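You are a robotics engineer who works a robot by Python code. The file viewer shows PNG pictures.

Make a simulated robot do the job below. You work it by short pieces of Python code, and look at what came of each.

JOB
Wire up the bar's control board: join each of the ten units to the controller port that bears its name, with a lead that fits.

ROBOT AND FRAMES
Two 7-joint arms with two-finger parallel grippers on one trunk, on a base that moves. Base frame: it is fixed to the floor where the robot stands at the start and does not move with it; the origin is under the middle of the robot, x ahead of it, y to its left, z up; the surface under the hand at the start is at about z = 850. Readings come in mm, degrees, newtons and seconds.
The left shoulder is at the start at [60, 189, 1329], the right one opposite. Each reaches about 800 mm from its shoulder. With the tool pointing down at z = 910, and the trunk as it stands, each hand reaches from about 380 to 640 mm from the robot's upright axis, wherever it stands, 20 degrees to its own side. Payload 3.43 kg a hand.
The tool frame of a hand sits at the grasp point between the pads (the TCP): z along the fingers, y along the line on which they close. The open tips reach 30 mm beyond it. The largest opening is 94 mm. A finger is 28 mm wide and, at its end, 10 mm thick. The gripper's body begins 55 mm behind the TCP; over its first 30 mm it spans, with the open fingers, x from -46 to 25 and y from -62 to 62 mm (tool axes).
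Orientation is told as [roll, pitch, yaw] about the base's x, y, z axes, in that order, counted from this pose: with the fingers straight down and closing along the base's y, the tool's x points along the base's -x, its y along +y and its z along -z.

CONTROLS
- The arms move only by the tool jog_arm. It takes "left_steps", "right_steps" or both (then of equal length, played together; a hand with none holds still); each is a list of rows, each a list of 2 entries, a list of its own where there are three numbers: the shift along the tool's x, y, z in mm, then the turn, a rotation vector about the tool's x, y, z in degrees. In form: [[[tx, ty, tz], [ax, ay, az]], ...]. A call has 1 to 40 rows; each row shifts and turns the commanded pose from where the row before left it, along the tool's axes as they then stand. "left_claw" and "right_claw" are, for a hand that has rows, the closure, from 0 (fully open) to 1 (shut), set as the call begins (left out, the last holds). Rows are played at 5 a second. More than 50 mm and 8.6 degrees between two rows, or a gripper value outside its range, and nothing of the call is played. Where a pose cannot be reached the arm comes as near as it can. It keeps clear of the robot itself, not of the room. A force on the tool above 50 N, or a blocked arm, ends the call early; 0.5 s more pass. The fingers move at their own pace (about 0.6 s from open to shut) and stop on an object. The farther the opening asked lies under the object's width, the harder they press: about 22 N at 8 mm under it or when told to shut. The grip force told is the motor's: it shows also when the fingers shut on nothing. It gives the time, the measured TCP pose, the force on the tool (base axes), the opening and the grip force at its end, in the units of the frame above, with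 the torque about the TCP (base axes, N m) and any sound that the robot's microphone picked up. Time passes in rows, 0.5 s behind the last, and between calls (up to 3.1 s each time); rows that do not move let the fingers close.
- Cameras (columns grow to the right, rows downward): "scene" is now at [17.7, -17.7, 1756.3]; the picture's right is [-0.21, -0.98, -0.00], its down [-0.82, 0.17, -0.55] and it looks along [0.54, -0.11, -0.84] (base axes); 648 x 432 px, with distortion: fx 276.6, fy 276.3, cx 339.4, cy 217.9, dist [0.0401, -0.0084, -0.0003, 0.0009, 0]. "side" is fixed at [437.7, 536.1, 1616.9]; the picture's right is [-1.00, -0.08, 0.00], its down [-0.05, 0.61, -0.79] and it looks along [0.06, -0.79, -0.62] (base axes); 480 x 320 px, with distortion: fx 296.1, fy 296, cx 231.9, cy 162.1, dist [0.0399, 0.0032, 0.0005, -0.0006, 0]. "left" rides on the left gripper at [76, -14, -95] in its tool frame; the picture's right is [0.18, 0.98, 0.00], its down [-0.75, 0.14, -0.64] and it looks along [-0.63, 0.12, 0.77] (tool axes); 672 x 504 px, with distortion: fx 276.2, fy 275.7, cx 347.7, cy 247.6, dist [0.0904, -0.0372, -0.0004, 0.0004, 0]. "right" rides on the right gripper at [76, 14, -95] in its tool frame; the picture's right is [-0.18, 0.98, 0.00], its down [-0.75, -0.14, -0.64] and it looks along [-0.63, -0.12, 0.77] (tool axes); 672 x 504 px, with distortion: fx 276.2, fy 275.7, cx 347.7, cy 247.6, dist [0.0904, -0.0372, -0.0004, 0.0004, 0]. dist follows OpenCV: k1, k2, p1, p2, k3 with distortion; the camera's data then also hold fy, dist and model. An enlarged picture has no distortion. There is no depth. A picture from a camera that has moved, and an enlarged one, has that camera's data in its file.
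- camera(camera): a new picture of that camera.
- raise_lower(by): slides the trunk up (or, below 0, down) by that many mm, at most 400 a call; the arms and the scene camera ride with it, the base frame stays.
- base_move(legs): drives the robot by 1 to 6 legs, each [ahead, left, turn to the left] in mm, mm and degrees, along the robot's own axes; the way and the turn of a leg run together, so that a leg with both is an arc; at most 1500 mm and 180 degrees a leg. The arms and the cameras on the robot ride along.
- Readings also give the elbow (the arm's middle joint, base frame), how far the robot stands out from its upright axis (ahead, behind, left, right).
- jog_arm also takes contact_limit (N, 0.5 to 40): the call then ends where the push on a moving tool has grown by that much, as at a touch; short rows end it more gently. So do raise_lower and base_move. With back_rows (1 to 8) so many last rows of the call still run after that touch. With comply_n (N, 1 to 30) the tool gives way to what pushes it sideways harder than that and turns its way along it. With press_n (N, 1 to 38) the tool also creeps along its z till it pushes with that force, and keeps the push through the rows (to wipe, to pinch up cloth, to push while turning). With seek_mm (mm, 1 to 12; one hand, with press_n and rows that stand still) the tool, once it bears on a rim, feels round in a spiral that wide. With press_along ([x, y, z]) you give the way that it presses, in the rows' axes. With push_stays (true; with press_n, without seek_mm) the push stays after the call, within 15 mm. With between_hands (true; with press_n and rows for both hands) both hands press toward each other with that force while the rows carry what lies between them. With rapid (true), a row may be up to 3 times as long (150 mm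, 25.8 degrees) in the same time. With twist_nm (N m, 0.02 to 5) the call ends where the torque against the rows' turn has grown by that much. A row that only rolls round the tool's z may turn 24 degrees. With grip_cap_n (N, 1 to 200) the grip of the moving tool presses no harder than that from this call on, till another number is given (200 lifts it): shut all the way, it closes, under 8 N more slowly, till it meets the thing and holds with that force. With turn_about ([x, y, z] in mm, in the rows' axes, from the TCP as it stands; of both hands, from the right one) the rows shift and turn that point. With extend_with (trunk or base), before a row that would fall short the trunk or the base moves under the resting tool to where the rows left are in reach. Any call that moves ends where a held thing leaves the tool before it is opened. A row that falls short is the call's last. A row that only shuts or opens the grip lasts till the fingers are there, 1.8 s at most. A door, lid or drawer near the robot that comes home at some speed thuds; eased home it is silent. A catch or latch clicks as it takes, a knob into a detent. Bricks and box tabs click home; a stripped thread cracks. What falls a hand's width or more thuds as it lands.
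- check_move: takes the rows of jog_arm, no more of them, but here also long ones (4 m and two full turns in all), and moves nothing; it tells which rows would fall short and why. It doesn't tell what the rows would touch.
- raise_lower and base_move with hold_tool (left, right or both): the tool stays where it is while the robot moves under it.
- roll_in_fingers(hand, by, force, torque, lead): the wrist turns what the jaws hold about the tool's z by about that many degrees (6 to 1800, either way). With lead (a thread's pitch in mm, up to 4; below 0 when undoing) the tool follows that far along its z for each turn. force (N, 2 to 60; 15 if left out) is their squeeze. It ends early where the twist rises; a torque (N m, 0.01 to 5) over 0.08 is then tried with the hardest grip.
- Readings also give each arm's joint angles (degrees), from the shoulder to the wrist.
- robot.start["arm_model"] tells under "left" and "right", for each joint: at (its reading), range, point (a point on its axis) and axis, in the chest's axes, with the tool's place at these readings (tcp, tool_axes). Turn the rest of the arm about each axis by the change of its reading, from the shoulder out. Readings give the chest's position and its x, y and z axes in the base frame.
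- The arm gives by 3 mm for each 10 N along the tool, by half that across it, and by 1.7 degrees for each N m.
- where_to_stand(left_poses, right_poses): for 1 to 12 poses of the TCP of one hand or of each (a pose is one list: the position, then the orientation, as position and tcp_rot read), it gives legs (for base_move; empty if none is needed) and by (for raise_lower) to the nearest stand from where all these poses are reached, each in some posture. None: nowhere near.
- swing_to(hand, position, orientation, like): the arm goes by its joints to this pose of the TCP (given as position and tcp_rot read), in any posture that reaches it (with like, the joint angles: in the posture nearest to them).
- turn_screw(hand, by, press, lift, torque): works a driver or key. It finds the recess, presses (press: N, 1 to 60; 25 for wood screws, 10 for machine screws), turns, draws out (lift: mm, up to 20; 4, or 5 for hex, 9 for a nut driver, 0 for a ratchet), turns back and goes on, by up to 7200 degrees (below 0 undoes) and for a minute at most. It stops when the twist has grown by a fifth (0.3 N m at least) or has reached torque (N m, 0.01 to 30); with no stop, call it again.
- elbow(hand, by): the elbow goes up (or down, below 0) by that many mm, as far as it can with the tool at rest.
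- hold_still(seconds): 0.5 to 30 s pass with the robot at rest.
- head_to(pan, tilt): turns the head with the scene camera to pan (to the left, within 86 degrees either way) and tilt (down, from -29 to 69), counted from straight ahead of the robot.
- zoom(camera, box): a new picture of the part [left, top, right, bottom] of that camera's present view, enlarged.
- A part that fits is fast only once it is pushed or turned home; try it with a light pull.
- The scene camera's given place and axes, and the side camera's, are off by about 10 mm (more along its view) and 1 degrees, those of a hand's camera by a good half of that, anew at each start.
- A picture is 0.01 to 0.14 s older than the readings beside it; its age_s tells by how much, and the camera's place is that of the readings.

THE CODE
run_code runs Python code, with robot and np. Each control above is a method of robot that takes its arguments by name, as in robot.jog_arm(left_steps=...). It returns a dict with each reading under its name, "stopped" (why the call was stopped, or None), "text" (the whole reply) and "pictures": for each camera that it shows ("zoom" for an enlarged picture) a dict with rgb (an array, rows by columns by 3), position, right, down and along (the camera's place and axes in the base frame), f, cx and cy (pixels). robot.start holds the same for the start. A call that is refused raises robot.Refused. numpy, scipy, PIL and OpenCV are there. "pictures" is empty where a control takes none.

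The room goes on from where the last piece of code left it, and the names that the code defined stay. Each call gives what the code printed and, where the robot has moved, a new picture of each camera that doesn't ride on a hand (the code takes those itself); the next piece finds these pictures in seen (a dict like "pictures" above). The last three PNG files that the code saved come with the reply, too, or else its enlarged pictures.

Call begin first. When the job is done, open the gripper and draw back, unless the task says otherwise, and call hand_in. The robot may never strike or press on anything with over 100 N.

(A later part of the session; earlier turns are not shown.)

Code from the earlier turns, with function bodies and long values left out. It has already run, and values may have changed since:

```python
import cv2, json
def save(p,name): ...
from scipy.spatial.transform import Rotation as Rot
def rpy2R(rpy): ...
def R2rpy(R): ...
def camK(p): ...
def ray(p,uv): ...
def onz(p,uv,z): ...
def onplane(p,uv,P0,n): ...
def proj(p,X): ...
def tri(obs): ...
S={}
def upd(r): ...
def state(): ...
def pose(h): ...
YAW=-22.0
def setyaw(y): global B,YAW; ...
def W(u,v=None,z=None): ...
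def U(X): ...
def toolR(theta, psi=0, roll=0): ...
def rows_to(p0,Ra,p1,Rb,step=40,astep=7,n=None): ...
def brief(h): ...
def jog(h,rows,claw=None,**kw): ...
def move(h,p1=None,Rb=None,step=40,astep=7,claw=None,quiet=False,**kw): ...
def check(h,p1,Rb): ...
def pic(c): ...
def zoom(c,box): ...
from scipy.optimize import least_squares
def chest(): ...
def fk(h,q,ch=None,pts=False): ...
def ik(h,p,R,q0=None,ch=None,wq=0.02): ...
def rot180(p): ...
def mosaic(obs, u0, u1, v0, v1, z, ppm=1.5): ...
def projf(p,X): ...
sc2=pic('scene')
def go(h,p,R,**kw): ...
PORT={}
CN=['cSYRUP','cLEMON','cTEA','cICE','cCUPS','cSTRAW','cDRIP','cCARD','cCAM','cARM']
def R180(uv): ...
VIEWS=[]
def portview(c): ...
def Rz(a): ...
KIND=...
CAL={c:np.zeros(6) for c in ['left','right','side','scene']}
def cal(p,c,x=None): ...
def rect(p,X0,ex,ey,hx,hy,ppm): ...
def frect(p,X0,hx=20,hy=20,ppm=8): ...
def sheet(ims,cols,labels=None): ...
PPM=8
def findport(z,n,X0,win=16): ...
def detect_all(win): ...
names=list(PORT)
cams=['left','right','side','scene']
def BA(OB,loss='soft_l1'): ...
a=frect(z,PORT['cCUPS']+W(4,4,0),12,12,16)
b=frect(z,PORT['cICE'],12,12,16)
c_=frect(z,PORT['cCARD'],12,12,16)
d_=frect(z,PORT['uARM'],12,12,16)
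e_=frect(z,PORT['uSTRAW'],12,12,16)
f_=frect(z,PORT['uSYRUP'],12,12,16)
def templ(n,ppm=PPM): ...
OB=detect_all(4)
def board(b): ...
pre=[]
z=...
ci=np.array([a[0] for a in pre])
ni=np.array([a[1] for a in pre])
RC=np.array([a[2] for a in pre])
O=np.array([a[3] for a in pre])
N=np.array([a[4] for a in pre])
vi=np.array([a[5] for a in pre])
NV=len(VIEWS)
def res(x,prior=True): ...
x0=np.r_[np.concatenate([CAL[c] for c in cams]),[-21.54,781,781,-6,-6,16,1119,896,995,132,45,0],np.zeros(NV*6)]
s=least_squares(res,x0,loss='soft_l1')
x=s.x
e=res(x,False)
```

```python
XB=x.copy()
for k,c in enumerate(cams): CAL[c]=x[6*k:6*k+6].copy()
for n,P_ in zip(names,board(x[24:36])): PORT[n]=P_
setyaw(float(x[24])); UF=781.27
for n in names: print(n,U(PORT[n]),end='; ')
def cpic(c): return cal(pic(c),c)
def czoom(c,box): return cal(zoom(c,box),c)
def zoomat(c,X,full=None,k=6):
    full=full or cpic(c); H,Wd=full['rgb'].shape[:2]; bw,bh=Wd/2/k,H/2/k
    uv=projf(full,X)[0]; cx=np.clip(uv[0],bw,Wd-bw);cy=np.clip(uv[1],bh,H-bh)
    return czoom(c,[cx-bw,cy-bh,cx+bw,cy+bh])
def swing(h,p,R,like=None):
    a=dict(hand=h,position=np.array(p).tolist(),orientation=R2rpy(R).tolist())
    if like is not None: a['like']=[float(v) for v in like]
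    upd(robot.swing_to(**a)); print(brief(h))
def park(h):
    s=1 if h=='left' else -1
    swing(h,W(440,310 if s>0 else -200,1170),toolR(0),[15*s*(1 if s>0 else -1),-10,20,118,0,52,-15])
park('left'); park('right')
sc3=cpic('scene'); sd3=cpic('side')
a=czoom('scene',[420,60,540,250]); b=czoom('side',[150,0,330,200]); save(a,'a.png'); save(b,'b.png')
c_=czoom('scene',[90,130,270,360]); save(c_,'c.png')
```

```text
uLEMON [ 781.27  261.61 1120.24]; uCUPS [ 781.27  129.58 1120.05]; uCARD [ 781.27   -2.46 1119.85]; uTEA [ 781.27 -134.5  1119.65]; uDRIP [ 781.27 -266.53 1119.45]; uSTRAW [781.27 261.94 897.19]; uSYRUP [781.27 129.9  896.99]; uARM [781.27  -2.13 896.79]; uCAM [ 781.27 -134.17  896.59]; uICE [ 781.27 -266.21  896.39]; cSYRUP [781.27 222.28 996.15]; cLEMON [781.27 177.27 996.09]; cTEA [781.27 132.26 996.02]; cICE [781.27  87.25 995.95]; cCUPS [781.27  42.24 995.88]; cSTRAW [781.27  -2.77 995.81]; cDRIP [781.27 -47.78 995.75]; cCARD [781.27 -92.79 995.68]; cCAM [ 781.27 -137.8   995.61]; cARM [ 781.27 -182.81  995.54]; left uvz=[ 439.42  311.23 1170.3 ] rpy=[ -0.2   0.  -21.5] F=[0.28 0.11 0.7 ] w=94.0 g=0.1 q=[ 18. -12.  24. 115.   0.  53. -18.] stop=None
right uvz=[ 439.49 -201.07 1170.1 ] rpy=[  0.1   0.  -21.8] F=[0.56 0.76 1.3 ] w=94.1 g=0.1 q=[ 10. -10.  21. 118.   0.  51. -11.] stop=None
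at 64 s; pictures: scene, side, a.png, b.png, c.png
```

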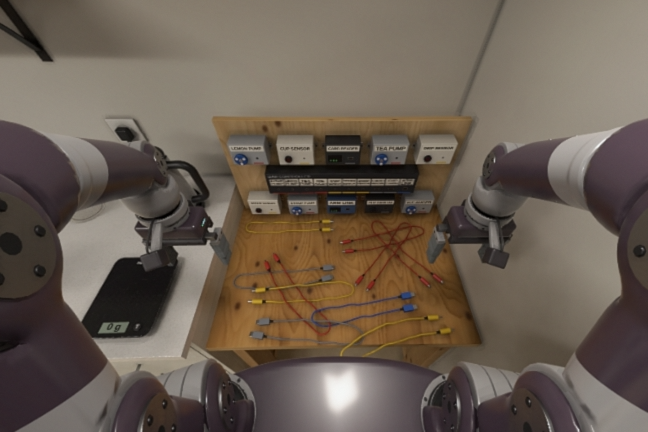

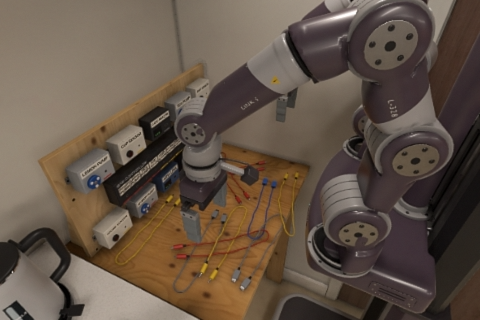

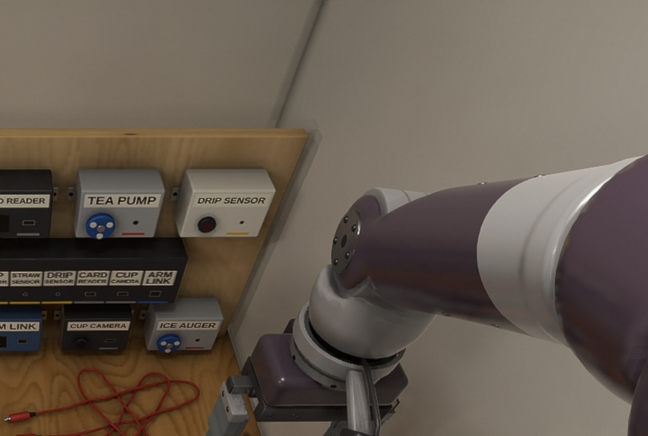

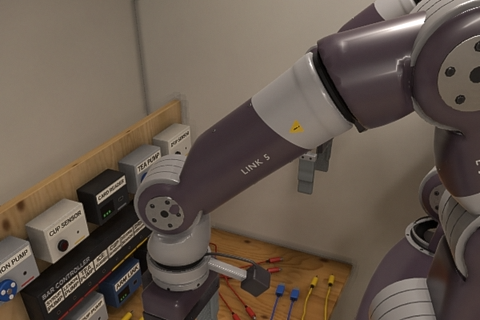

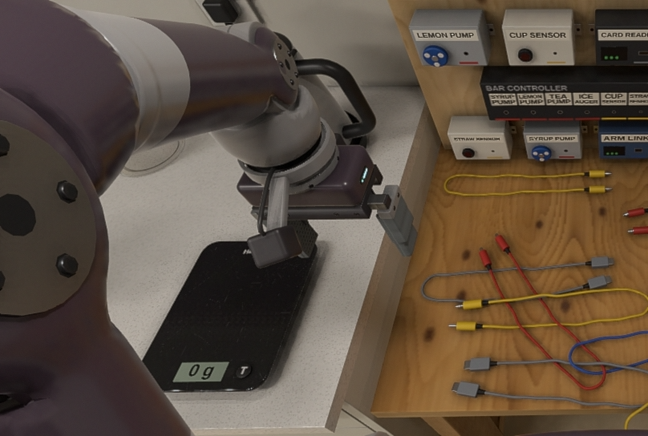

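```python
# room corner (vertical line): intersect horizontal projections of rays
def vline(obs):
    A=[];bb=[]
    for p,uv in obs:
        o,v=ray(p,uv); n=np.array([-v[1],v[0]]);n/=np.linalg.norm(n);A.append(n);bb.append(n@o[:2])
    return U(np.r_[np.linalg.lstsq(np.array(A),np.array(bb),rcond=None)[0],0])
print('corner',vline([(a,(322,5)),(a,(277,122)),(b,(135,5)),(b,(147,108))]))
print('board TR',*[U(t) if len(t)==3 else t for t in tri([(a,(306,135)),(b,(179,101))])])
s0=cal(robot.start['pictures']['side'],'side')
print('wall at floor', U(onz(s0,(285,277),0)),U(onz(s0,(330,292),0)))
print('table edge', U(onz(s0,(309,165),850)),U(onz(s0,(215,141),850)))
f9=cal(VIEWS[9]['full'],'left'); f0=cal(VIEWS[0]['full'],'left')
X,e_=tri([(f9,R180((83,270))),(f0,R180((103,225)))]);print('kettle handle',U(X),e_)
X,e_=tri([(c_,(375,120)),(f0,R180((103,260)))]);print('kettle handle',U(X),e_)
X,e_=tri([(c_,(420,88)),(f0,R180((196,283)))]);print('counter back',U(X),e_)
for z in (930,960): print(U(onz(c_,(331,429),z)),U(onz(c_,(410,160),z)))
def topview(u0=290,u1=830,v0=-360,v1=410,ppm=1.6,z=855,grid=True):
    full=cpic('scene'); cs=[W(u,v,z) for u in(u0,u1) for v in(v0,v1)]; uv=projf(full,np.array(cs))
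    x0,y0=np.maximum(uv.min(0),0); x1,y1=np.minimum(uv.max(0),[648,432])
    nx=max(1,int(np.ceil((x1-x0)/100))); ny=max(1,int(np.ceil((y1-y0)/64)))
    xs=np.linspace(x0,x1-108,nx) if nx>1 else [(x0+x1)/2-54]; ys=np.linspace(y0,y1-72,ny) if ny>1 else [(y0+y1)/2-36]
    Z=[czoom('scene',[x,y,x+108,y+72]) for x in xs for y in ys]
    M=mosaic(Z,u0,u1,v0,v1,z,ppm); M=np.clip(M*1.3,0,255).astype(np.uint8)
    if grid:
        for u in range(int(np.ceil(u0/50))*50,u1,50):
            y=int((u1-u)*ppm); cv2.line(M,(0,y),(8,y),(0,255,0),1); cv2.putText(M,str(u),(10,y+4),0,0.4,(0,255,0),1)
            for v in range(int(np.ceil(v0/50))*50,v1,50): cv2.circle(M,(int((v1-v)*ppm),y),1,(0,255,0),-1)
        for v in range(int(np.ceil(v0/50))*50,v1,50):
            x=int((v1-v)*ppm); cv2.putText(M,str(v),(x-12,12),0,0.4,(0,255,0),1)
    global TV; TV=(u1,v1,ppm,z,Z)
    return M
def tvp(x,y): return W(TV[0]-y/TV[2],TV[1]-x/TV[2],TV[3])
M=topview(); save(M,'a.png')
```

```text
corner [ 936.24 -341.18    0.  ]
board TR [ 829.2  -327.96 1207.76] [0.26 0.26]
wall at floor [ 376.27 -345.44    0.  ] [ 122.19 -369.56    0.  ]
table edge [ 356.07 -343.77  850.  ] [ 795.52 -335.62  850.  ]
kettle handle [ 802.04  459.61 1035.29] [1.5 1.5]
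kettle handle [ 756.98  425.03 1008.42] [4.75 4.75]
counter back [905.09 413.21 933.5 ] [3.76 3.76]
[312.29 386.39 930.  ] [732.87 389.93 930.  ]
[305.38 371.69 960.  ] [707.85 375.08 960.  ]
at 64 s; pictures: a.png
```

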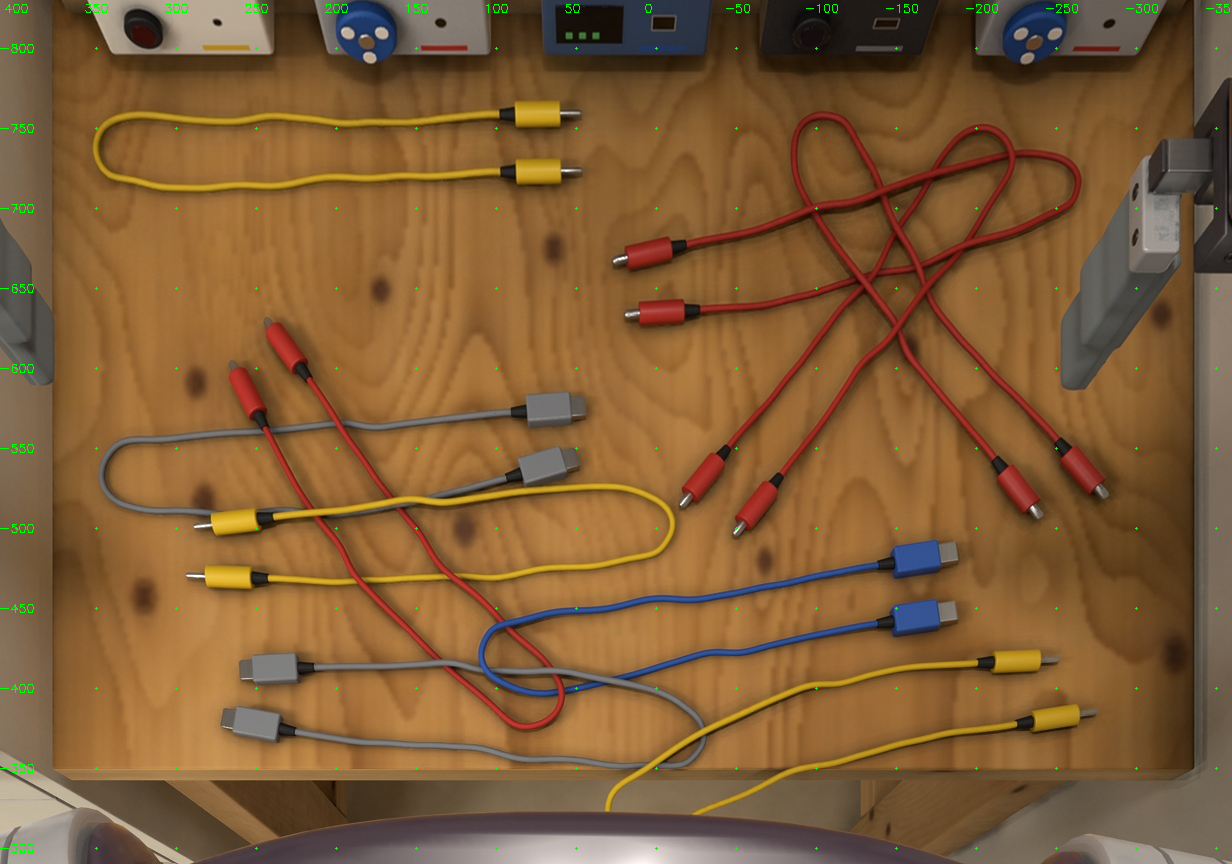

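```python
sA=czoom('side',[225,215,385,320]); save(sA,'a.png')
c0=cal(sc2,'scene')
for uv in [(268,355),(288,355),(395,355),(410,355)]: print(uv,U(onz(c0,uv,0)))
# gripper geometry from own camera: rail corners, assuming face planes
state(); pL=cpic('left'); p0,R_=pose('left')
for nm,uv in [('railL',(95,345)),('railR',(571,399)),('railL2',(152,272)),('railR2',(530,322)),('tipL',(240,158)),('tipLin',(251,163)),('tipR',(440,197))]:
    print(nm,[R_.T@(onplane(pL,uv,p0+R_[:,0]*xx,R_[:,0])-p0) for xx in (14,20,25)])
sB=zoomat('side',p0+np.array([0,0,50]),k=2.5); save(sB,'b.png')
save(zoomat('scene',p0+np.array([0,0,50]),k=3.5),'c.png')
```

```text
(268, 355) [440.85 432.75   0.  ]
(288, 355) [438.57 318.54   0.  ]
(395, 355) [ 430.6  -296.08    0.  ]
(410, 355) [ 430.05 -382.26    0.  ]
railL [array([ 14.  , -53.84, -69.88]), array([ 20.  , -49.92, -73.02]), array([ 25.  , -46.65, -75.65])]
railR [array([ 14.  ,  53.65, -71.79]), array([ 20.  ,  47.13, -74.75]), array([ 25.  ,  41.7 , -77.22])]
railL2 [array([ 14.  , -53.88, -48.96]), array([ 20.  , -49.95, -54.14]), array([ 25.  , -46.68, -58.45])]
railR2 [array([ 14.  ,  55.37, -49.62]), array([ 20.  ,  48.68, -54.74]), array([ 25.  ,  43.12, -59.  ])]
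tipL [array([ 14.  , -53.7 ,  27.49]), array([ 20.  , -49.79,  14.89]), array([ 25.  , -46.54,   4.39])]
tipLin [array([ 14.  , -47.96,  24.53]), array([ 20.  , -44.61,  12.22]), array([ 25.  , -41.81,   1.96])]
tipR [array([14.  , 46.6 , 24.62]), array([20.  , 40.77, 12.3 ]), array([25.  , 35.91,  2.03])]
at 64 s; pictures: scene, side, a.png, b.png, c.png
```

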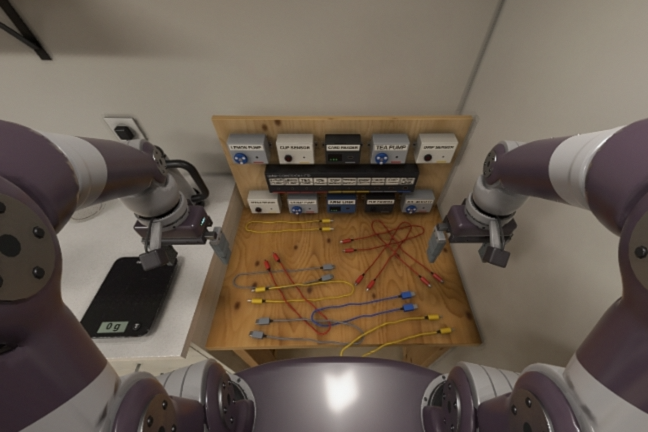

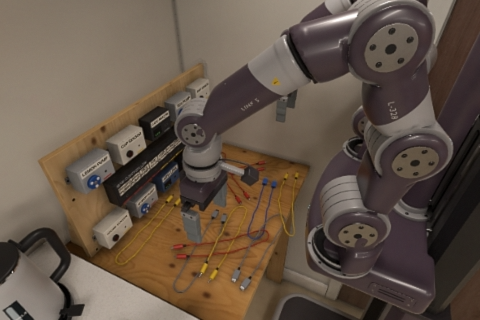

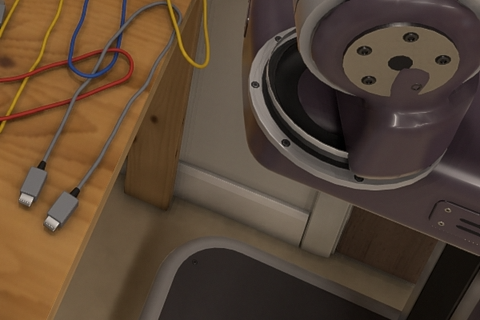

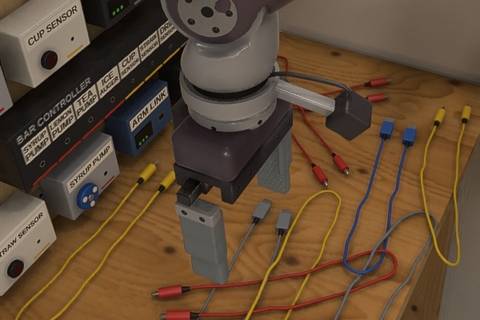

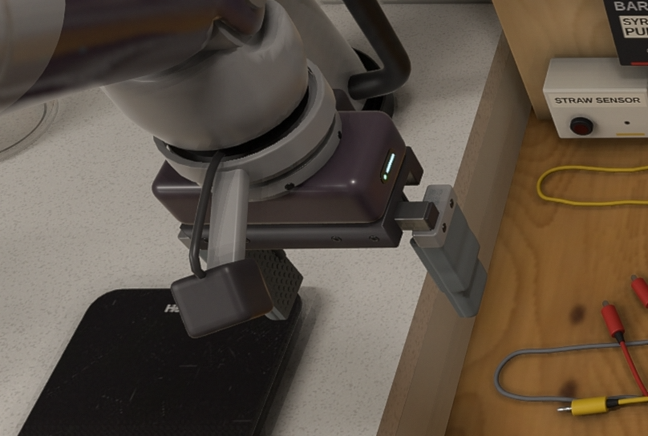

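```python
TH=27.0
def dirv(psi): return W(np.cos(np.radians(psi)),np.sin(np.radians(psi)),0)
def grasp_pose(Fp,psi,ztab,roll=0,th=TH,back=3.0,clr=0.5):
    # Fp: centre of plug body's front face. Finger's low rear corner clr above the table, front corner 'back' behind Fp
    R=toolR(th,psi,roll); a=dirv(psi); up=Rot.from_rotvec(a*np.radians(roll)).apply([0,0,1.])
    C1=Fp-a*(back+28*np.cos(np.radians(th)))-up*(Fp[2]-ztab-clr)
    return C1-R@np.array([14,0,30.]),R
def stand(u=None,v=None,z=None):
    state(); b=U(np.r_[S['robot x, y, heading'][:2],0]); hd=S['robot x, y, heading'][2]
    if u is not None:
        d=W(u-b[0],(43 if v is None else v)-b[1],0); d=Rz(-hd)@d
        if np.linalg.norm(d)>8:
            r=upd(robot.base_move(legs=[[float(d[0]),float(d[1]),float(YAW-hd)]],contact_limit=15))
            if r['stopped']: print('BASE',r['stopped'])
    if z is not None:
        dz=z-S['chest position'][2]
        if abs(dz)>8:
            r=upd(robot.raise_lower(by=float(dz)))
            if r['stopped']: print('TRUNK',r['stopped'])
    print('stand',U(np.r_[S['robot x, y, heading'][:2],0]),S['robot x, y, heading'][2],'chest z',S['chest position'][2])
stand(165,50,1230)
Fp=W(722.5,59,855); psi=-90
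pg,Rg=grasp_pose(Fp,psi,848,roll=8)
print(ik('left',pg,Rg,[0,30,20,70,0,35,0]))
ph=pg+W(-50,0,70)
print(check('left',ph,Rg)['text'])
```

```text
stand [170.95  52.43   0.  ] -21.6 chest z 1227.5
(array([  -7.33,   51.25,   56.49,   31.87,   44.91,   37.92, -120.25]), np.float64(0.04877167403880783))
every row is in reach
at 67 s; pictures: scene, side
```

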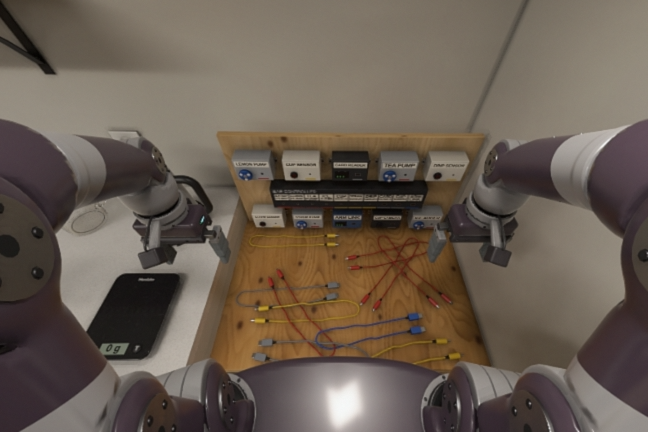

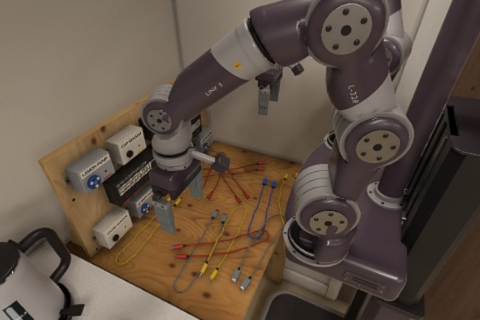

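```python
def cl(w): return 1-w/94.
pt,Rt=grasp_pose(W(660,100,855),-90,848,roll=0)
go('left',W(600,170,1060),toolR(15,-50),claw=cl(28))
go('left',pt+[0,0,25],Rt)
move('left',pt+[0,0,12],Rt,step=5)
def C1of(h): 
    p,R=pose(h); return U(p+R@np.array([14,0,30.]))
print(C1of('left'))
r=move('left',pt+[0,0,-12],Rt,step=1.0,contact_limit=3)
print(C1of('left'))
state(); print(C1of('left'),brief('left'))
pL=cpic('left'); save(rot180(pL),'a.png')
save(zoomat('side',pose('left')[0],k=5),'b.png')
```

```text
>> left joints allow a turn about the tool's z of: [110.0, -250.0]
left uvz=[ 599.66  169.87 1062.  ] rpy=[ -0.1 -14.5 -71.5] F=[-0.07 -0.89  0.8 ] w=27.9 g=0.0 q=[ -5.  11.  34. 104.  27.  23. -69.] stop=None err 2.0mm 0.6deg
  >> left joints allow a turn about the tool's z of: [50.0, -310.0]
left uvz=[662.14 129.89 903.3 ] rpy=[   0.4  -27.1 -112.1] F=[-0.82  0.43  0.  ] w=27.9 g=0.1 q=[  -2.   45.   45.   62.   49.   38. -130.] stop=None err 4.0mm 0.4deg
  >> left joints allow a turn about the tool's z of: [50.0, -310.0]
left uvz=[660.49 128.36 895.1 ] rpy=[  -0.3  -26.8 -111.7] F=[ 0.15  0.71 -0.2 ] w=27.9 g=0.1 q=[  -2.   47.   44.   61.   49.   37. -130.] stop=None err 1.7mm 0.3deg
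[660.33 127.33 862.01]
  >> left joints allow a turn about the tool's z of: [50.0, -310.0] | stopped in row 13 (left hand): the force on the tool changed by as much as was asked; the commanded pose now lies on the row's line, as far along as the tool got
left uvz=[658.93 129.03 883.8 ] rpy=[   0.2  -27.4 -112. ] F=[-0.04  0.63  0.6 ] w=27.9 g=0.0 q=[  -2.   48.   46.   60.   50.   37. -132.] stop=stopped in row 13 (left hand): the force on the tool changed by as much as was asked; the commanded pose now lies on the row's line, as far along as the tool got err 14.3mm 0.5deg
[659.03 127.66 850.72]
[658.15 127.96 850.62] left uvz=[658.06 129.33 883.7 ] rpy=[   0.2  -27.4 -112. ] F=[ 0.2  -0.78  0.1 ] w=27.9 g=0.0 q=[  -2.   48.   46.   60.   50.   37. -132.] stop=None
at 76 s; pictures: scene, side, a.png, b.png
```

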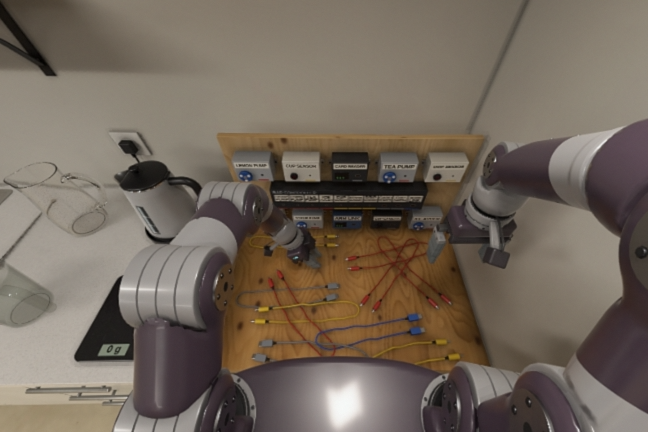

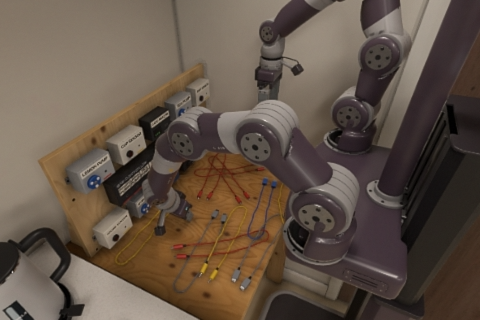

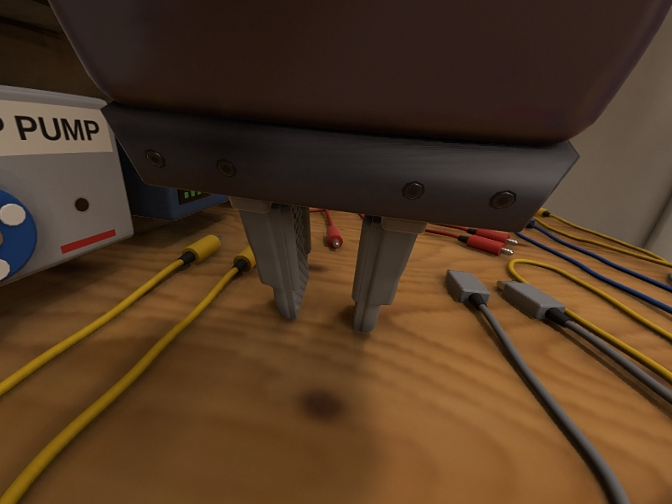

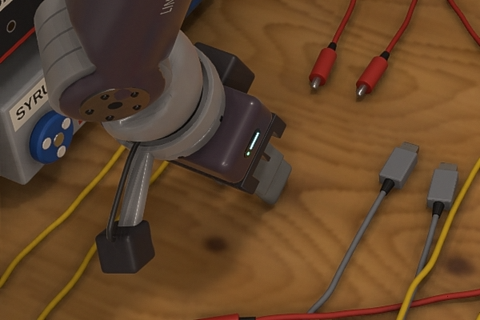

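```python
for i in range(3): state(); print(C1of('left'),S['left_tcp_rot'],S['chest position'],S['left_force'])
move('left',pose('left')[0]+[0,0,40],Rt,step=10)
for i in range(3): state(); print(C1of('left'),S['left_tcp_rot'],S['chest position'],S['left_force'])
pA=cpic('left')
M1=mosaic([czoom('left',[200,0,500,225])],600,760,20,200,851,4); M2=mosaic([cal(z['raw'],'scene') for z in TV[4]],600,760,20,200,851,4)
save(sheet([M1,M2],2),'a.png')
```

```text
[658.19 127.86 850.62] [0.2, -27.4, -112.0] [178.2, -16.5, 1231.1] [-0.9, 0.6, -0.2]
[658.19 127.86 850.62] [0.2, -27.4, -112.0] [178.2, -16.5, 1231.1] [0.1, 0.4, -0.3]
[658.19 127.86 850.62] [0.2, -27.4, -112.0] [178.2, -16.5, 1231.1] [0.2, -1.3, -0.1]
  >> left joints allow a turn about the tool's z of: [50.0, -310.0]
left uvz=[659.45 127.2  923.2 ] rpy=[  -0.3  -26.8 -111.6] F=[0.37 0.15 0.2 ] w=27.9 g=0.0 q=[  -3.   42.   44.   64.   47.   38. -127.] stop=None err 2.5mm 0.3deg
[659.59 126.09 890.01] [-0.4, -26.8, -111.6] [179.1, -17.6, 1231.3] [-0.5, 0.3, 0.5]
[659.59 126.09 889.91] [-0.4, -26.8, -111.6] [179.2, -17.6, 1231.3] [-0.2, -1.1, -0.1]
[659.59 126.09 889.91] [-0.4, -26.8, -111.6] [179.2, -17.6, 1231.3] [0.2, -0.4, -0.2]
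at 80 s; pictures: scene, side, a.png
```

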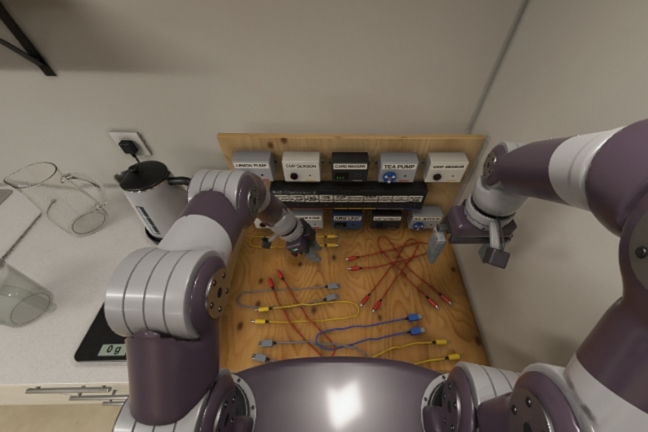

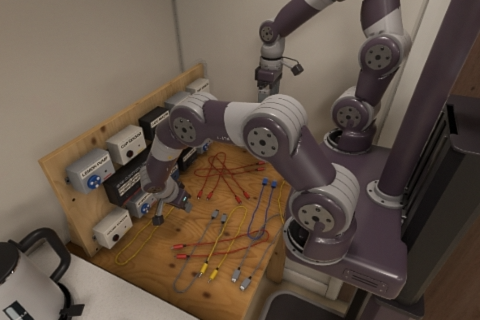

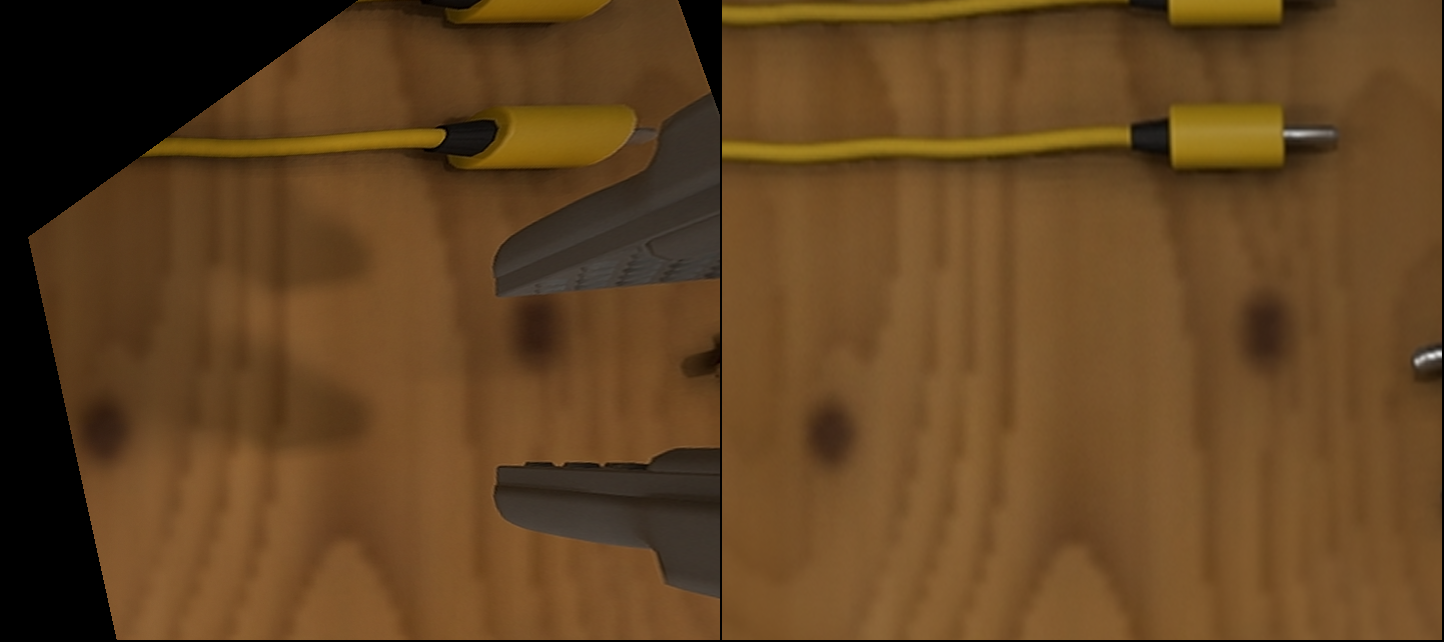

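```python
ZT=850.5
zv0=zoomat('left',W(725,73,858),k=5)
Fp=W(725,59,858.2); psi=-90
pg,Rg=grasp_pose(Fp,psi,ZT,roll=8,clr=1.0)
upv=Rot.from_rotvec(dirv(psi)*np.radians(8)).apply([0,0,1.])
go('left',pg+upv*35,Rg,step=15)
pA=cpic('left'); zv1=zoomat('left',W(725,73,858),pA,k=5)
save(rot180(pA),'a.png'); save(rot180(zv0),'b.png'); save(rot180(zv1),'c.png')
```

```text
>> left joints allow a turn about the tool's z of: [50.0, -310.0]
left uvz=[717.81  90.52 917.4 ] rpy=[   9.   -26.8 -115.7] F=[-0.04  0.63 -0.8 ] w=27.9 g=0.0 q=[  -7.   49.   41.   55.   50.   34. -127.] stop=None err 3.2mm 0.2deg
at 82 s; pictures: scene, side, a.png, b.png, c.png
```

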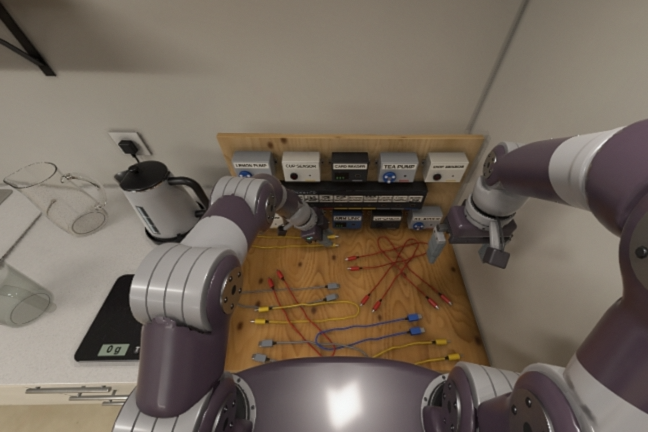

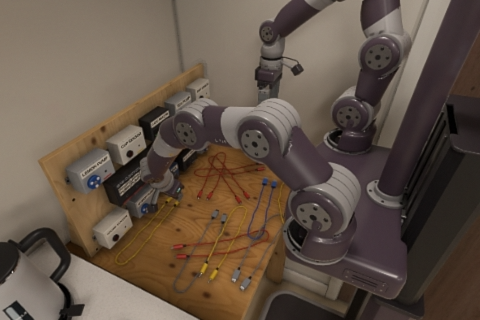

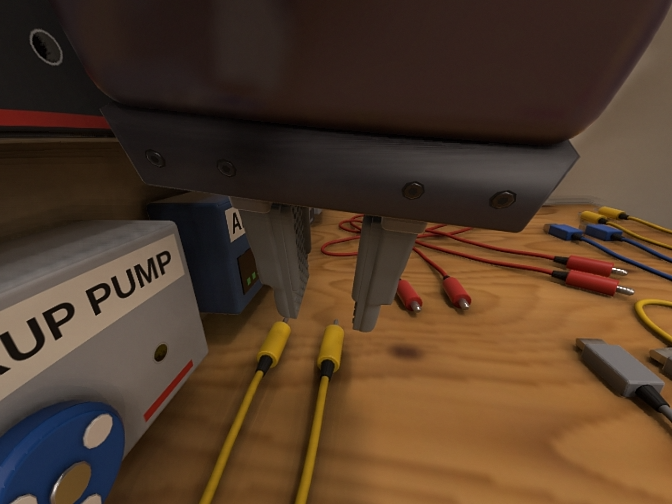

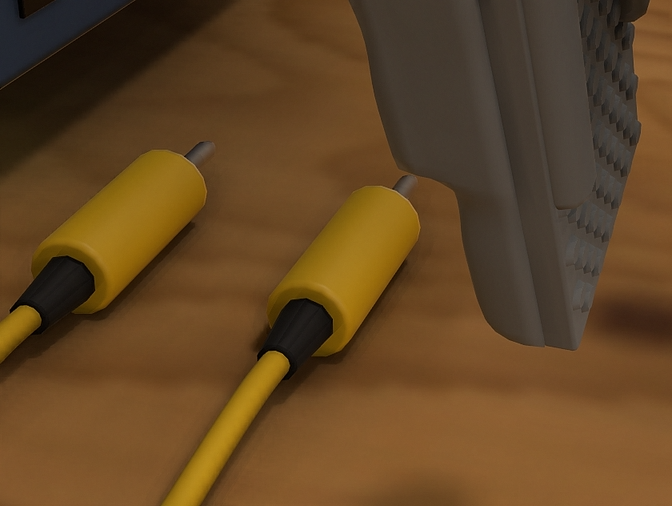

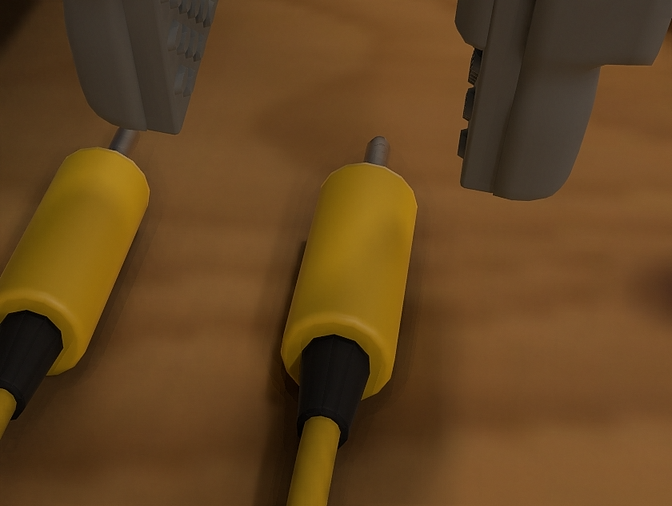

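```python
DIM={'yel':dict(r=7.4,L=28,rt=1.75,Lt=14),'red':dict(r=7.4,L=28,rt=2.75,Lt=10),'gry':dict(w=20,h=10,L=28,wt=12,ht=4.5,Lt=10),'blu':dict(w=20,h=14,L=28,wt=11.7,ht=8,Lt=12)}
def ring(x,r,n=32): a=np.arange(n)*2*np.pi/n; return np.stack([np.full(n,x,float),r*np.cos(a),r*np.sin(a)],1)
def rrect(x,w,h,f):
    o=[]
    for k,(sy,sz) in enumerate([(1,1),(-1,1),(-1,-1),(1,-1)]):
        for a in np.radians(np.linspace(0,90,4)+90*k): o.append([x,sy*(w/2-f)+f*np.cos(a),sz*(h/2-f)+f*np.sin(a)])
    return np.array(o)
def bodyverts(k,D=None):
    D=D or DIM[k]
    if 'r' in D: return np.vstack([ring(0,D['r']-0.25),ring(-0.5,D['r']),ring(-D['L']+1,D['r']),ring(-D['L'],D['r']-0.8)])
    f=D.get('f',1.2)
    return np.vstack([rrect(0,D['w']-1,D['h']-1,f),rrect(-0.8,D['w'],D['h'],f),rrect(-D['L']+0.8,D['w'],D['h'],f),rrect(-D['L'],D['w']-1,D['h']-1,f)])
def tipverts(k,D=None):
    D=D or DIM[k]
    if 'r' in D: return np.vstack([ring(0,D['rt']),ring(D['Lt']-1,D['rt']),ring(D['Lt'],D['rt']-0.7)])
    return np.vstack([rrect(0,D['wt'],D['ht'],.2),rrect(D['Lt'],D['wt'],D['ht'],.2)])
def bodyness(rgb,k):
    im=cv2.GaussianBlur(rgb.astype(np.float32),(0,0),0.8)+1; r,g,b=im[...,0],im[...,1],im[...,2]
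    sg=lambda x:1/(1+np.exp(-np.clip(x,-30,30)))
    if k=='yel': return sg(((g-b)/(r-b+4)-0.58)/0.04)*sg(((r-b)/r-0.55)/0.05)*sg((r-25)/4)
    if k=='red': return sg((0.22-(g-b)/(np.abs(r-b)+3))/0.04)*sg(((r-g)/r-0.42)/0.05)*sg((r-20)/3)
    if k=='blu': return sg(((b-r)/(b+r)-0.1)/0.04)*sg((b-18)/3)
    if k=='gry': return sg((0.33-(r-b)/r)/0.04)*sg((r-30)/3)
def plugR(psi,pitch=0,roll=0): return Rot.from_euler('ZYX',[YAW+psi,-pitch,roll],degrees=True).as_matrix()
def contour(p,Vw,sp=5):
    uv=projf(p,Vw); hi=cv2.convexHull(uv.astype(np.float32),returnPoints=False)[:,0]; c=uv.mean(0); out=[]
    acc=0
    for a,b in zip(hi,np.roll(hi,-1)):
        d=uv[b]-uv[a]; l=np.linalg.norm(d)
        if l<1e-6: continue
        n=np.array([d[1],-d[0]])/l
        if n@(uv[a]-c)<0:n=-n
        while acc<l: out.append((a,b,acc/l,n[0],n[1])); acc+=sp
        acc-=l
    o=np.array(out); return o[:,0].astype(int),o[:,1].astype(int),o[:,2:3],o[:,3:5]
from scipy.ndimage import map_coordinates
def edges(Bm,uv,n,rng):
    t=np.arange(-rng,rng+0.01,0.5); P=uv[:,None]+t[None,:,None]*n[:,None]
    val=map_coordinates(Bm,[P[...,1],P[...,0]],order=1,mode='constant',cval=np.nan)
    res=np.full(len(uv),np.nan)
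    for i in range(len(uv)):
        v=val[i]; j=np.where((v[:-1]>0.5)&(v[1:]<=0.5))[0]
        j=[k for k in j if k>=6 and k+7<len(v) and v[k-6:k-2].mean()>0.7 and v[k+3:k+7].mean()<0.35]
        if j:
            k=min(j,key=lambda k:abs(t[k])); res[i]=t[k]+0.5*(v[k]-0.5)/(v[k]-v[k+1])
    return res
def fitsil(pics,k,vfun,x0,sig,rngs=(40,25,12,7,6),valid=None,Bms=None):
    x0=np.array(x0,float);x=x0.copy();sig=np.array(sig,float); Bms=Bms or [bodyness(p['rgb'],k) for p in pics]
    for rng in rngs:
        V=vfun(x); data=[]
        for p,Bm in zip(pics,Bms):
            a,b,t,n=contour(p,V); X=V[a]*(1-t)+V[b]*t; uv=projf(p,X); d=edges(Bm,uv,n,rng); ok=np.isfinite(d)
            if valid is not None: ok&=valid(p,X,uv+np.nan_to_num(d)[:,None]*n)
            data.append((p,a[ok],b[ok],t[ok],n[ok],uv[ok]+d[ok,None]*n[ok],len(ok)))
        def f(y):
            V=vfun(y); return np.concatenate([((projf(p,V[a]*(1-t)+V[b]*t)-q)*n).sum(1) for p,a,b,t,n,q,_ in data if len(a)]+[np.zeros(0)])
        sc=max(1.0,rng/6)
        def g(y):
            e=f(y); return np.r_[np.sign(e)*np.sqrt(np.log1p((e/sc)**2))*0.6,(y-x0)/sig]
        x=least_squares(g,x,x_scale=np.minimum(sig,1)).x
    e=f(x); return x,dict(n=len(e),tot=sum(d[6] for d in data),inl=int((abs(e)<1.5).sum()),med=float(np.median(abs(e))) if len(e) else 99,data=data)
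def overlay(p,k,Fp,R,data=None,D=None,gain=1.4,extra=None):
    im=np.clip(p['rgb']*gain,0,255).astype(np.uint8).copy()
    for V,col in ((bodyverts(k,D),(0,255,0)),(tipverts(k,D),(0,255,255))):
        uv=projf(p,V@R.T+Fp); cv2.polylines(im,[(cv2.convexHull(uv.astype(np.float32))*16).astype(np.int32)],True,col,1,cv2.LINE_AA,4)
    if data is not None:
        for q in data[5]: cv2.circle(im,(int(round(q[0])),int(round(q[1]))),1,(255,0,255),-1)
    if extra is not None:
        for q in projf(p,extra): cv2.drawMarker(im,(int(round(q[0])),int(round(q[1]))),(255,255,255),cv2.MARKER_CROSS,12,1)
    return im[::-1,::-1] if p['cam'] in('left','right') else im
def fit_table(pics,k,Fp,psi,dims=False,zsig=0.3,psig=1.0,**kw):
    D0=DIM[k]; keys=(['r','L'] if 'r' in D0 else ['w','h','L']) if dims else []
    def dec(x):
        D=dict(D0); D.update({kk:x[5+i] for i,kk in enumerate(keys)})
        hz=D['r'] if 'r' in D else D['h']/2
        return W(x[0],x[1],ZT+hz+x[2]),plugR(x[3],x[4]),D
    def vf(x): F,R,D=dec(x); return bodyverts(k,D)@R.T+F
    u=U(Fp); x,info=fitsil(pics,k,vf,[u[0],u[1],0,psi,0]+[D0[kk] for kk in keys],[10,10,zsig,15,psig]+[3]*len(keys),**kw)
    F,R,D=dec(x); print('fit',x,{a:b for a,b in info.items() if a!='data'})
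    return F,x[3],[overlay(p,k,F,R,d,D) for p,d in zip(pics,info['data'])],x
o=[]
for zz in (zv0,zv1):
    F,ps,ims,x_=fit_table([zz],'yel',W(725,59,858),-90,dims=True,zsig=0.01,psig=0.01); o+=ims
zsn=[z for z in TV[4] if (lambda q:60<q[0]<590 and 40<q[1]<390)(projf(z,W(725,73,858))[0])][0]
F,ps,ims,x_=fit_table([zsn],'yel',W(725,59,858),-90,dims=True,zsig=0.01,psig=0.01,rngs=(12,8,6,6)); o+=ims
save(sheet(o,2),'a.png')
```

```text
fit [722.49  60.12  -0.   -88.95   0.     6.34  28.43] {'n': 86, 'tot': 97, 'inl': 86, 'med': 0.27361786186907977}
fit [722.8   60.85  -0.   -89.23   0.     6.31  28.36] {'n': 105, 'tot': 123, 'inl': 105, 'med': 0.22056798813048736}
fit [721.67  59.45  -0.   -89.45   0.     6.77  28.69] {'n': 30, 'tot': 30, 'inl': 30, 'med': 0.16547613926805693}
at 82 s; pictures: a.png
```

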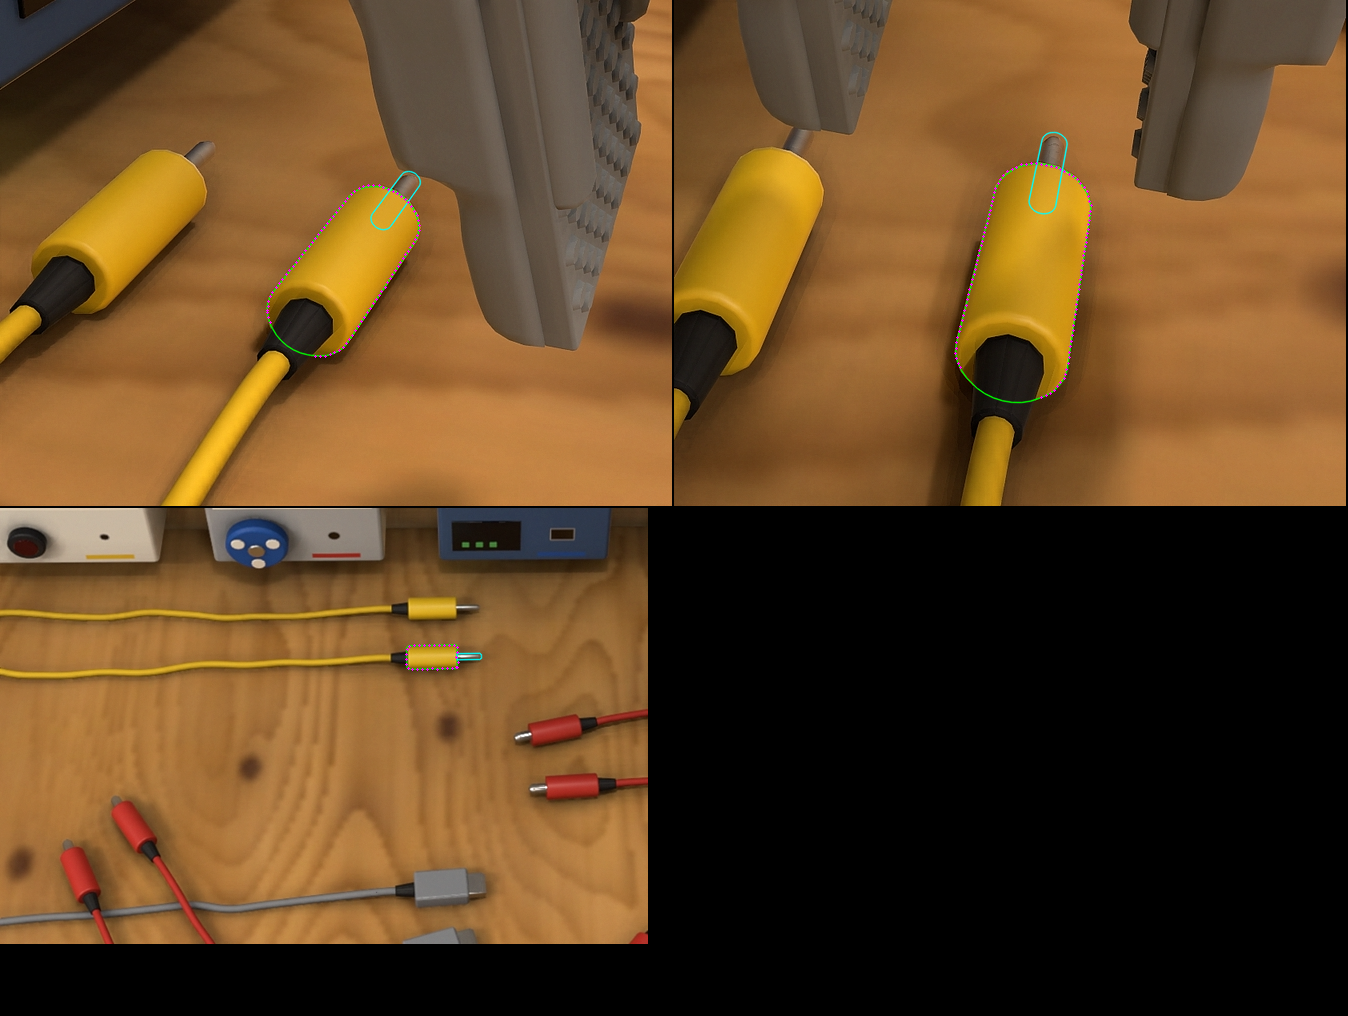

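```python
ZT=850.0; DIM['yel'].update(r=6.38,L=28.5,Lt=13.6); DIM['red'].update(r=6.38,L=28.5)
def jog(h,rows,claw=None,**kw):
    a={h+'_steps':rows}
    if claw is not None: a[h+'_claw']=float(claw)
    a.update(kw)
    r=upd(robot.jog_arm(**a))
    ex=[l for l in r['text'].split('\n') if not any(l.startswith(s) for s in ('t:','left_','right_','trunk travel','robot x','stands out','chest ','head pan','left joints allow','right joints allow'))]
    if ex: print('  >>',' | '.join(ex))
    return r
Z0=[[0,0,0],[0,0,0]]
def grip(h,w=None,n=4,**kw): 
    r=jog(h,[Z0]*n,1.0 if w is None else cl(w),**kw); return r
def shift(h,d,step=20,**kw):
    p0,R=pose(h); d=np.array(d,float); n=int(max(1,np.ceil(np.linalg.norm(d)/step)))
    return jog(h,[[(R.T@d/n).tolist(),[0,0,0]]]*n,**kw)
def hover_fit(h,k,Fp,psi,**kw):
    state(); z=zoomat(h,Fp-dirv(psi)*12,k=5)
    F,ps,ims,x_=fit_table([z],k,Fp,psi,**kw); return F,ps,ims[0]
F,ps,im=hover_fit('left','yel',W(722.8,60.5,856.4),-89)
pg,Rg=grasp_pose(F,ps,ZT,roll=4,clr=1.0)
move('left',pg+[0,0,16],Rg,step=8,claw=cl(24))
F,ps,im=hover_fit('left','yel',F,ps); save(im,'a.png')
save(rot180(cpic('left')),'b.png')
```

```text
fit [723.01  59.86  -0.34 -89.18  -0.03] {'n': 105, 'tot': 123, 'inl': 104, 'med': 0.31580243364049704}
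left uvz=[719.31  91.34 901.9 ] rpy=[   4.7  -26.8 -113.3] F=[ 0.56  0.22 -0.2 ] w=24.2 g=0.2 q=[  -7.   55.   36.   52.   46.   38. -121.] stop=None err 3.3mm 0.3deg
fit [723.6   60.28  -0.16 -89.22   0.14] {'n': 88, 'tot': 121, 'inl': 88, 'med': 0.37491489893698926}
at 84 s; pictures: scene, side, a.png, b.png
```

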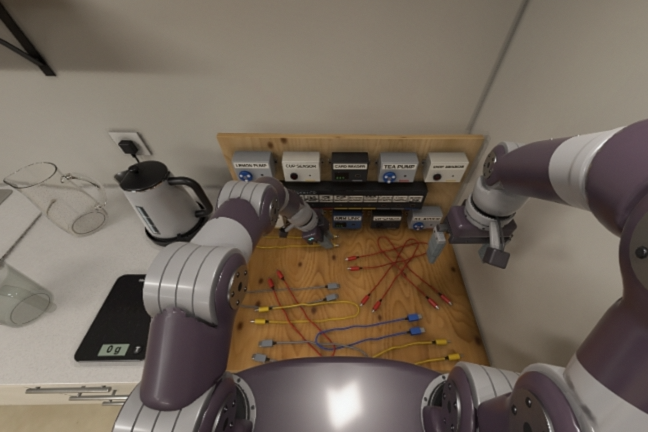

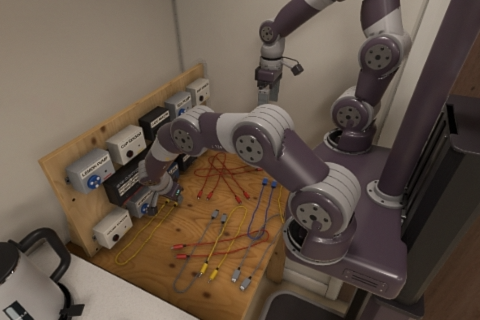

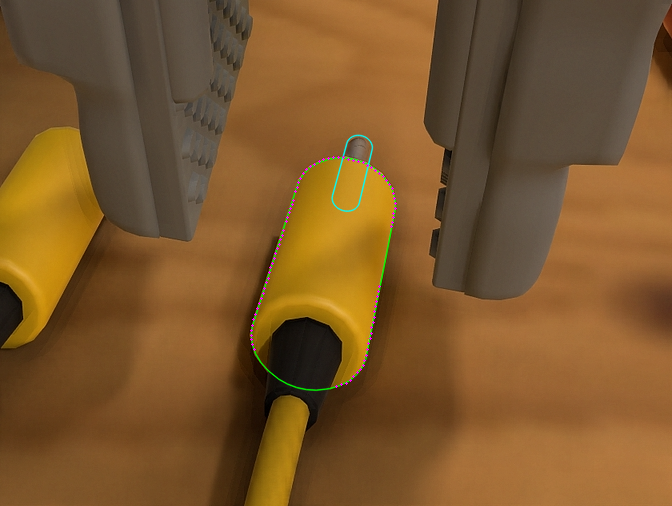

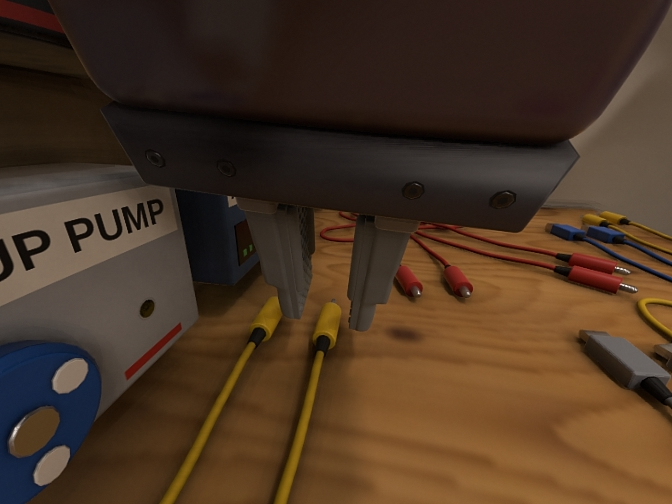

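```python
pg,Rg=grasp_pose(F,ps,ZT,roll=4,clr=0)
move('left',pg+[0,0,6],Rg,step=5); state(); print(C1of('left'),U(pose('left')[0]-pg))
d=pg-pose('left')[0]; d[2]=0
if np.linalg.norm(d)>0.8: shift('left',d)
shift('left',[0,0,-9],step=1,contact_limit=3); print(C1of('left'))
shift('left',[0,0,0.4])
grip('left',n=5); print(brief('left'))
state(); z=zoomat('left',F-dirv(ps)*12,k=6); save(rot180(z),'a.png')
shift('left',W(-15,0,25),step=10); state(); print(brief('left'))
p0,R_=pose('left'); z2=zoomat('left',p0+R_@np.array([3,0,26]),k=6); save(rot180(z2),'b.png')
save(zoomat('side',p0+R_@np.array([3,0,26]),k=6),'c.png')
```

```text
left uvz=[722.19  86.56 888.3 ] rpy=[   4.5  -26.9 -112.7] F=[-0.28 -0.65  0.7 ] w=24.2 g=0.1 q=[  -7.   58.   36.   50.   46.   38. -120.] stop=None err 3.0mm 0.3deg
[724.36  85.63 855.29] [ 0.69 -2.63  5.28]
  >> stopped in row 8 (left hand): the force on the tool changed by as much as was asked; the commanded pose now lies on the row's line, as far along as the tool got
[722.47  88.94 850.29]
left uvz=[719.46  88.81 885.8 ] rpy=[   4.6  -26.8 -112.6] F=[-0.41  0.48 -0.2 ] w=11.6 g=21.7 q=[  -7.   58.   36.   50.   46.   37. -121.] stop=None
left uvz=[705.42  88.91 909.  ] rpy=[   4.6  -26.8 -112.6] F=[-0.35  0.07 -0.1 ] w=11.6 g=21.9 q=[  -7.   50.   40.   55.   48.   36. -123.] stop=None
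at 92 s; pictures: scene, side, a.png, b.png, c.png
```

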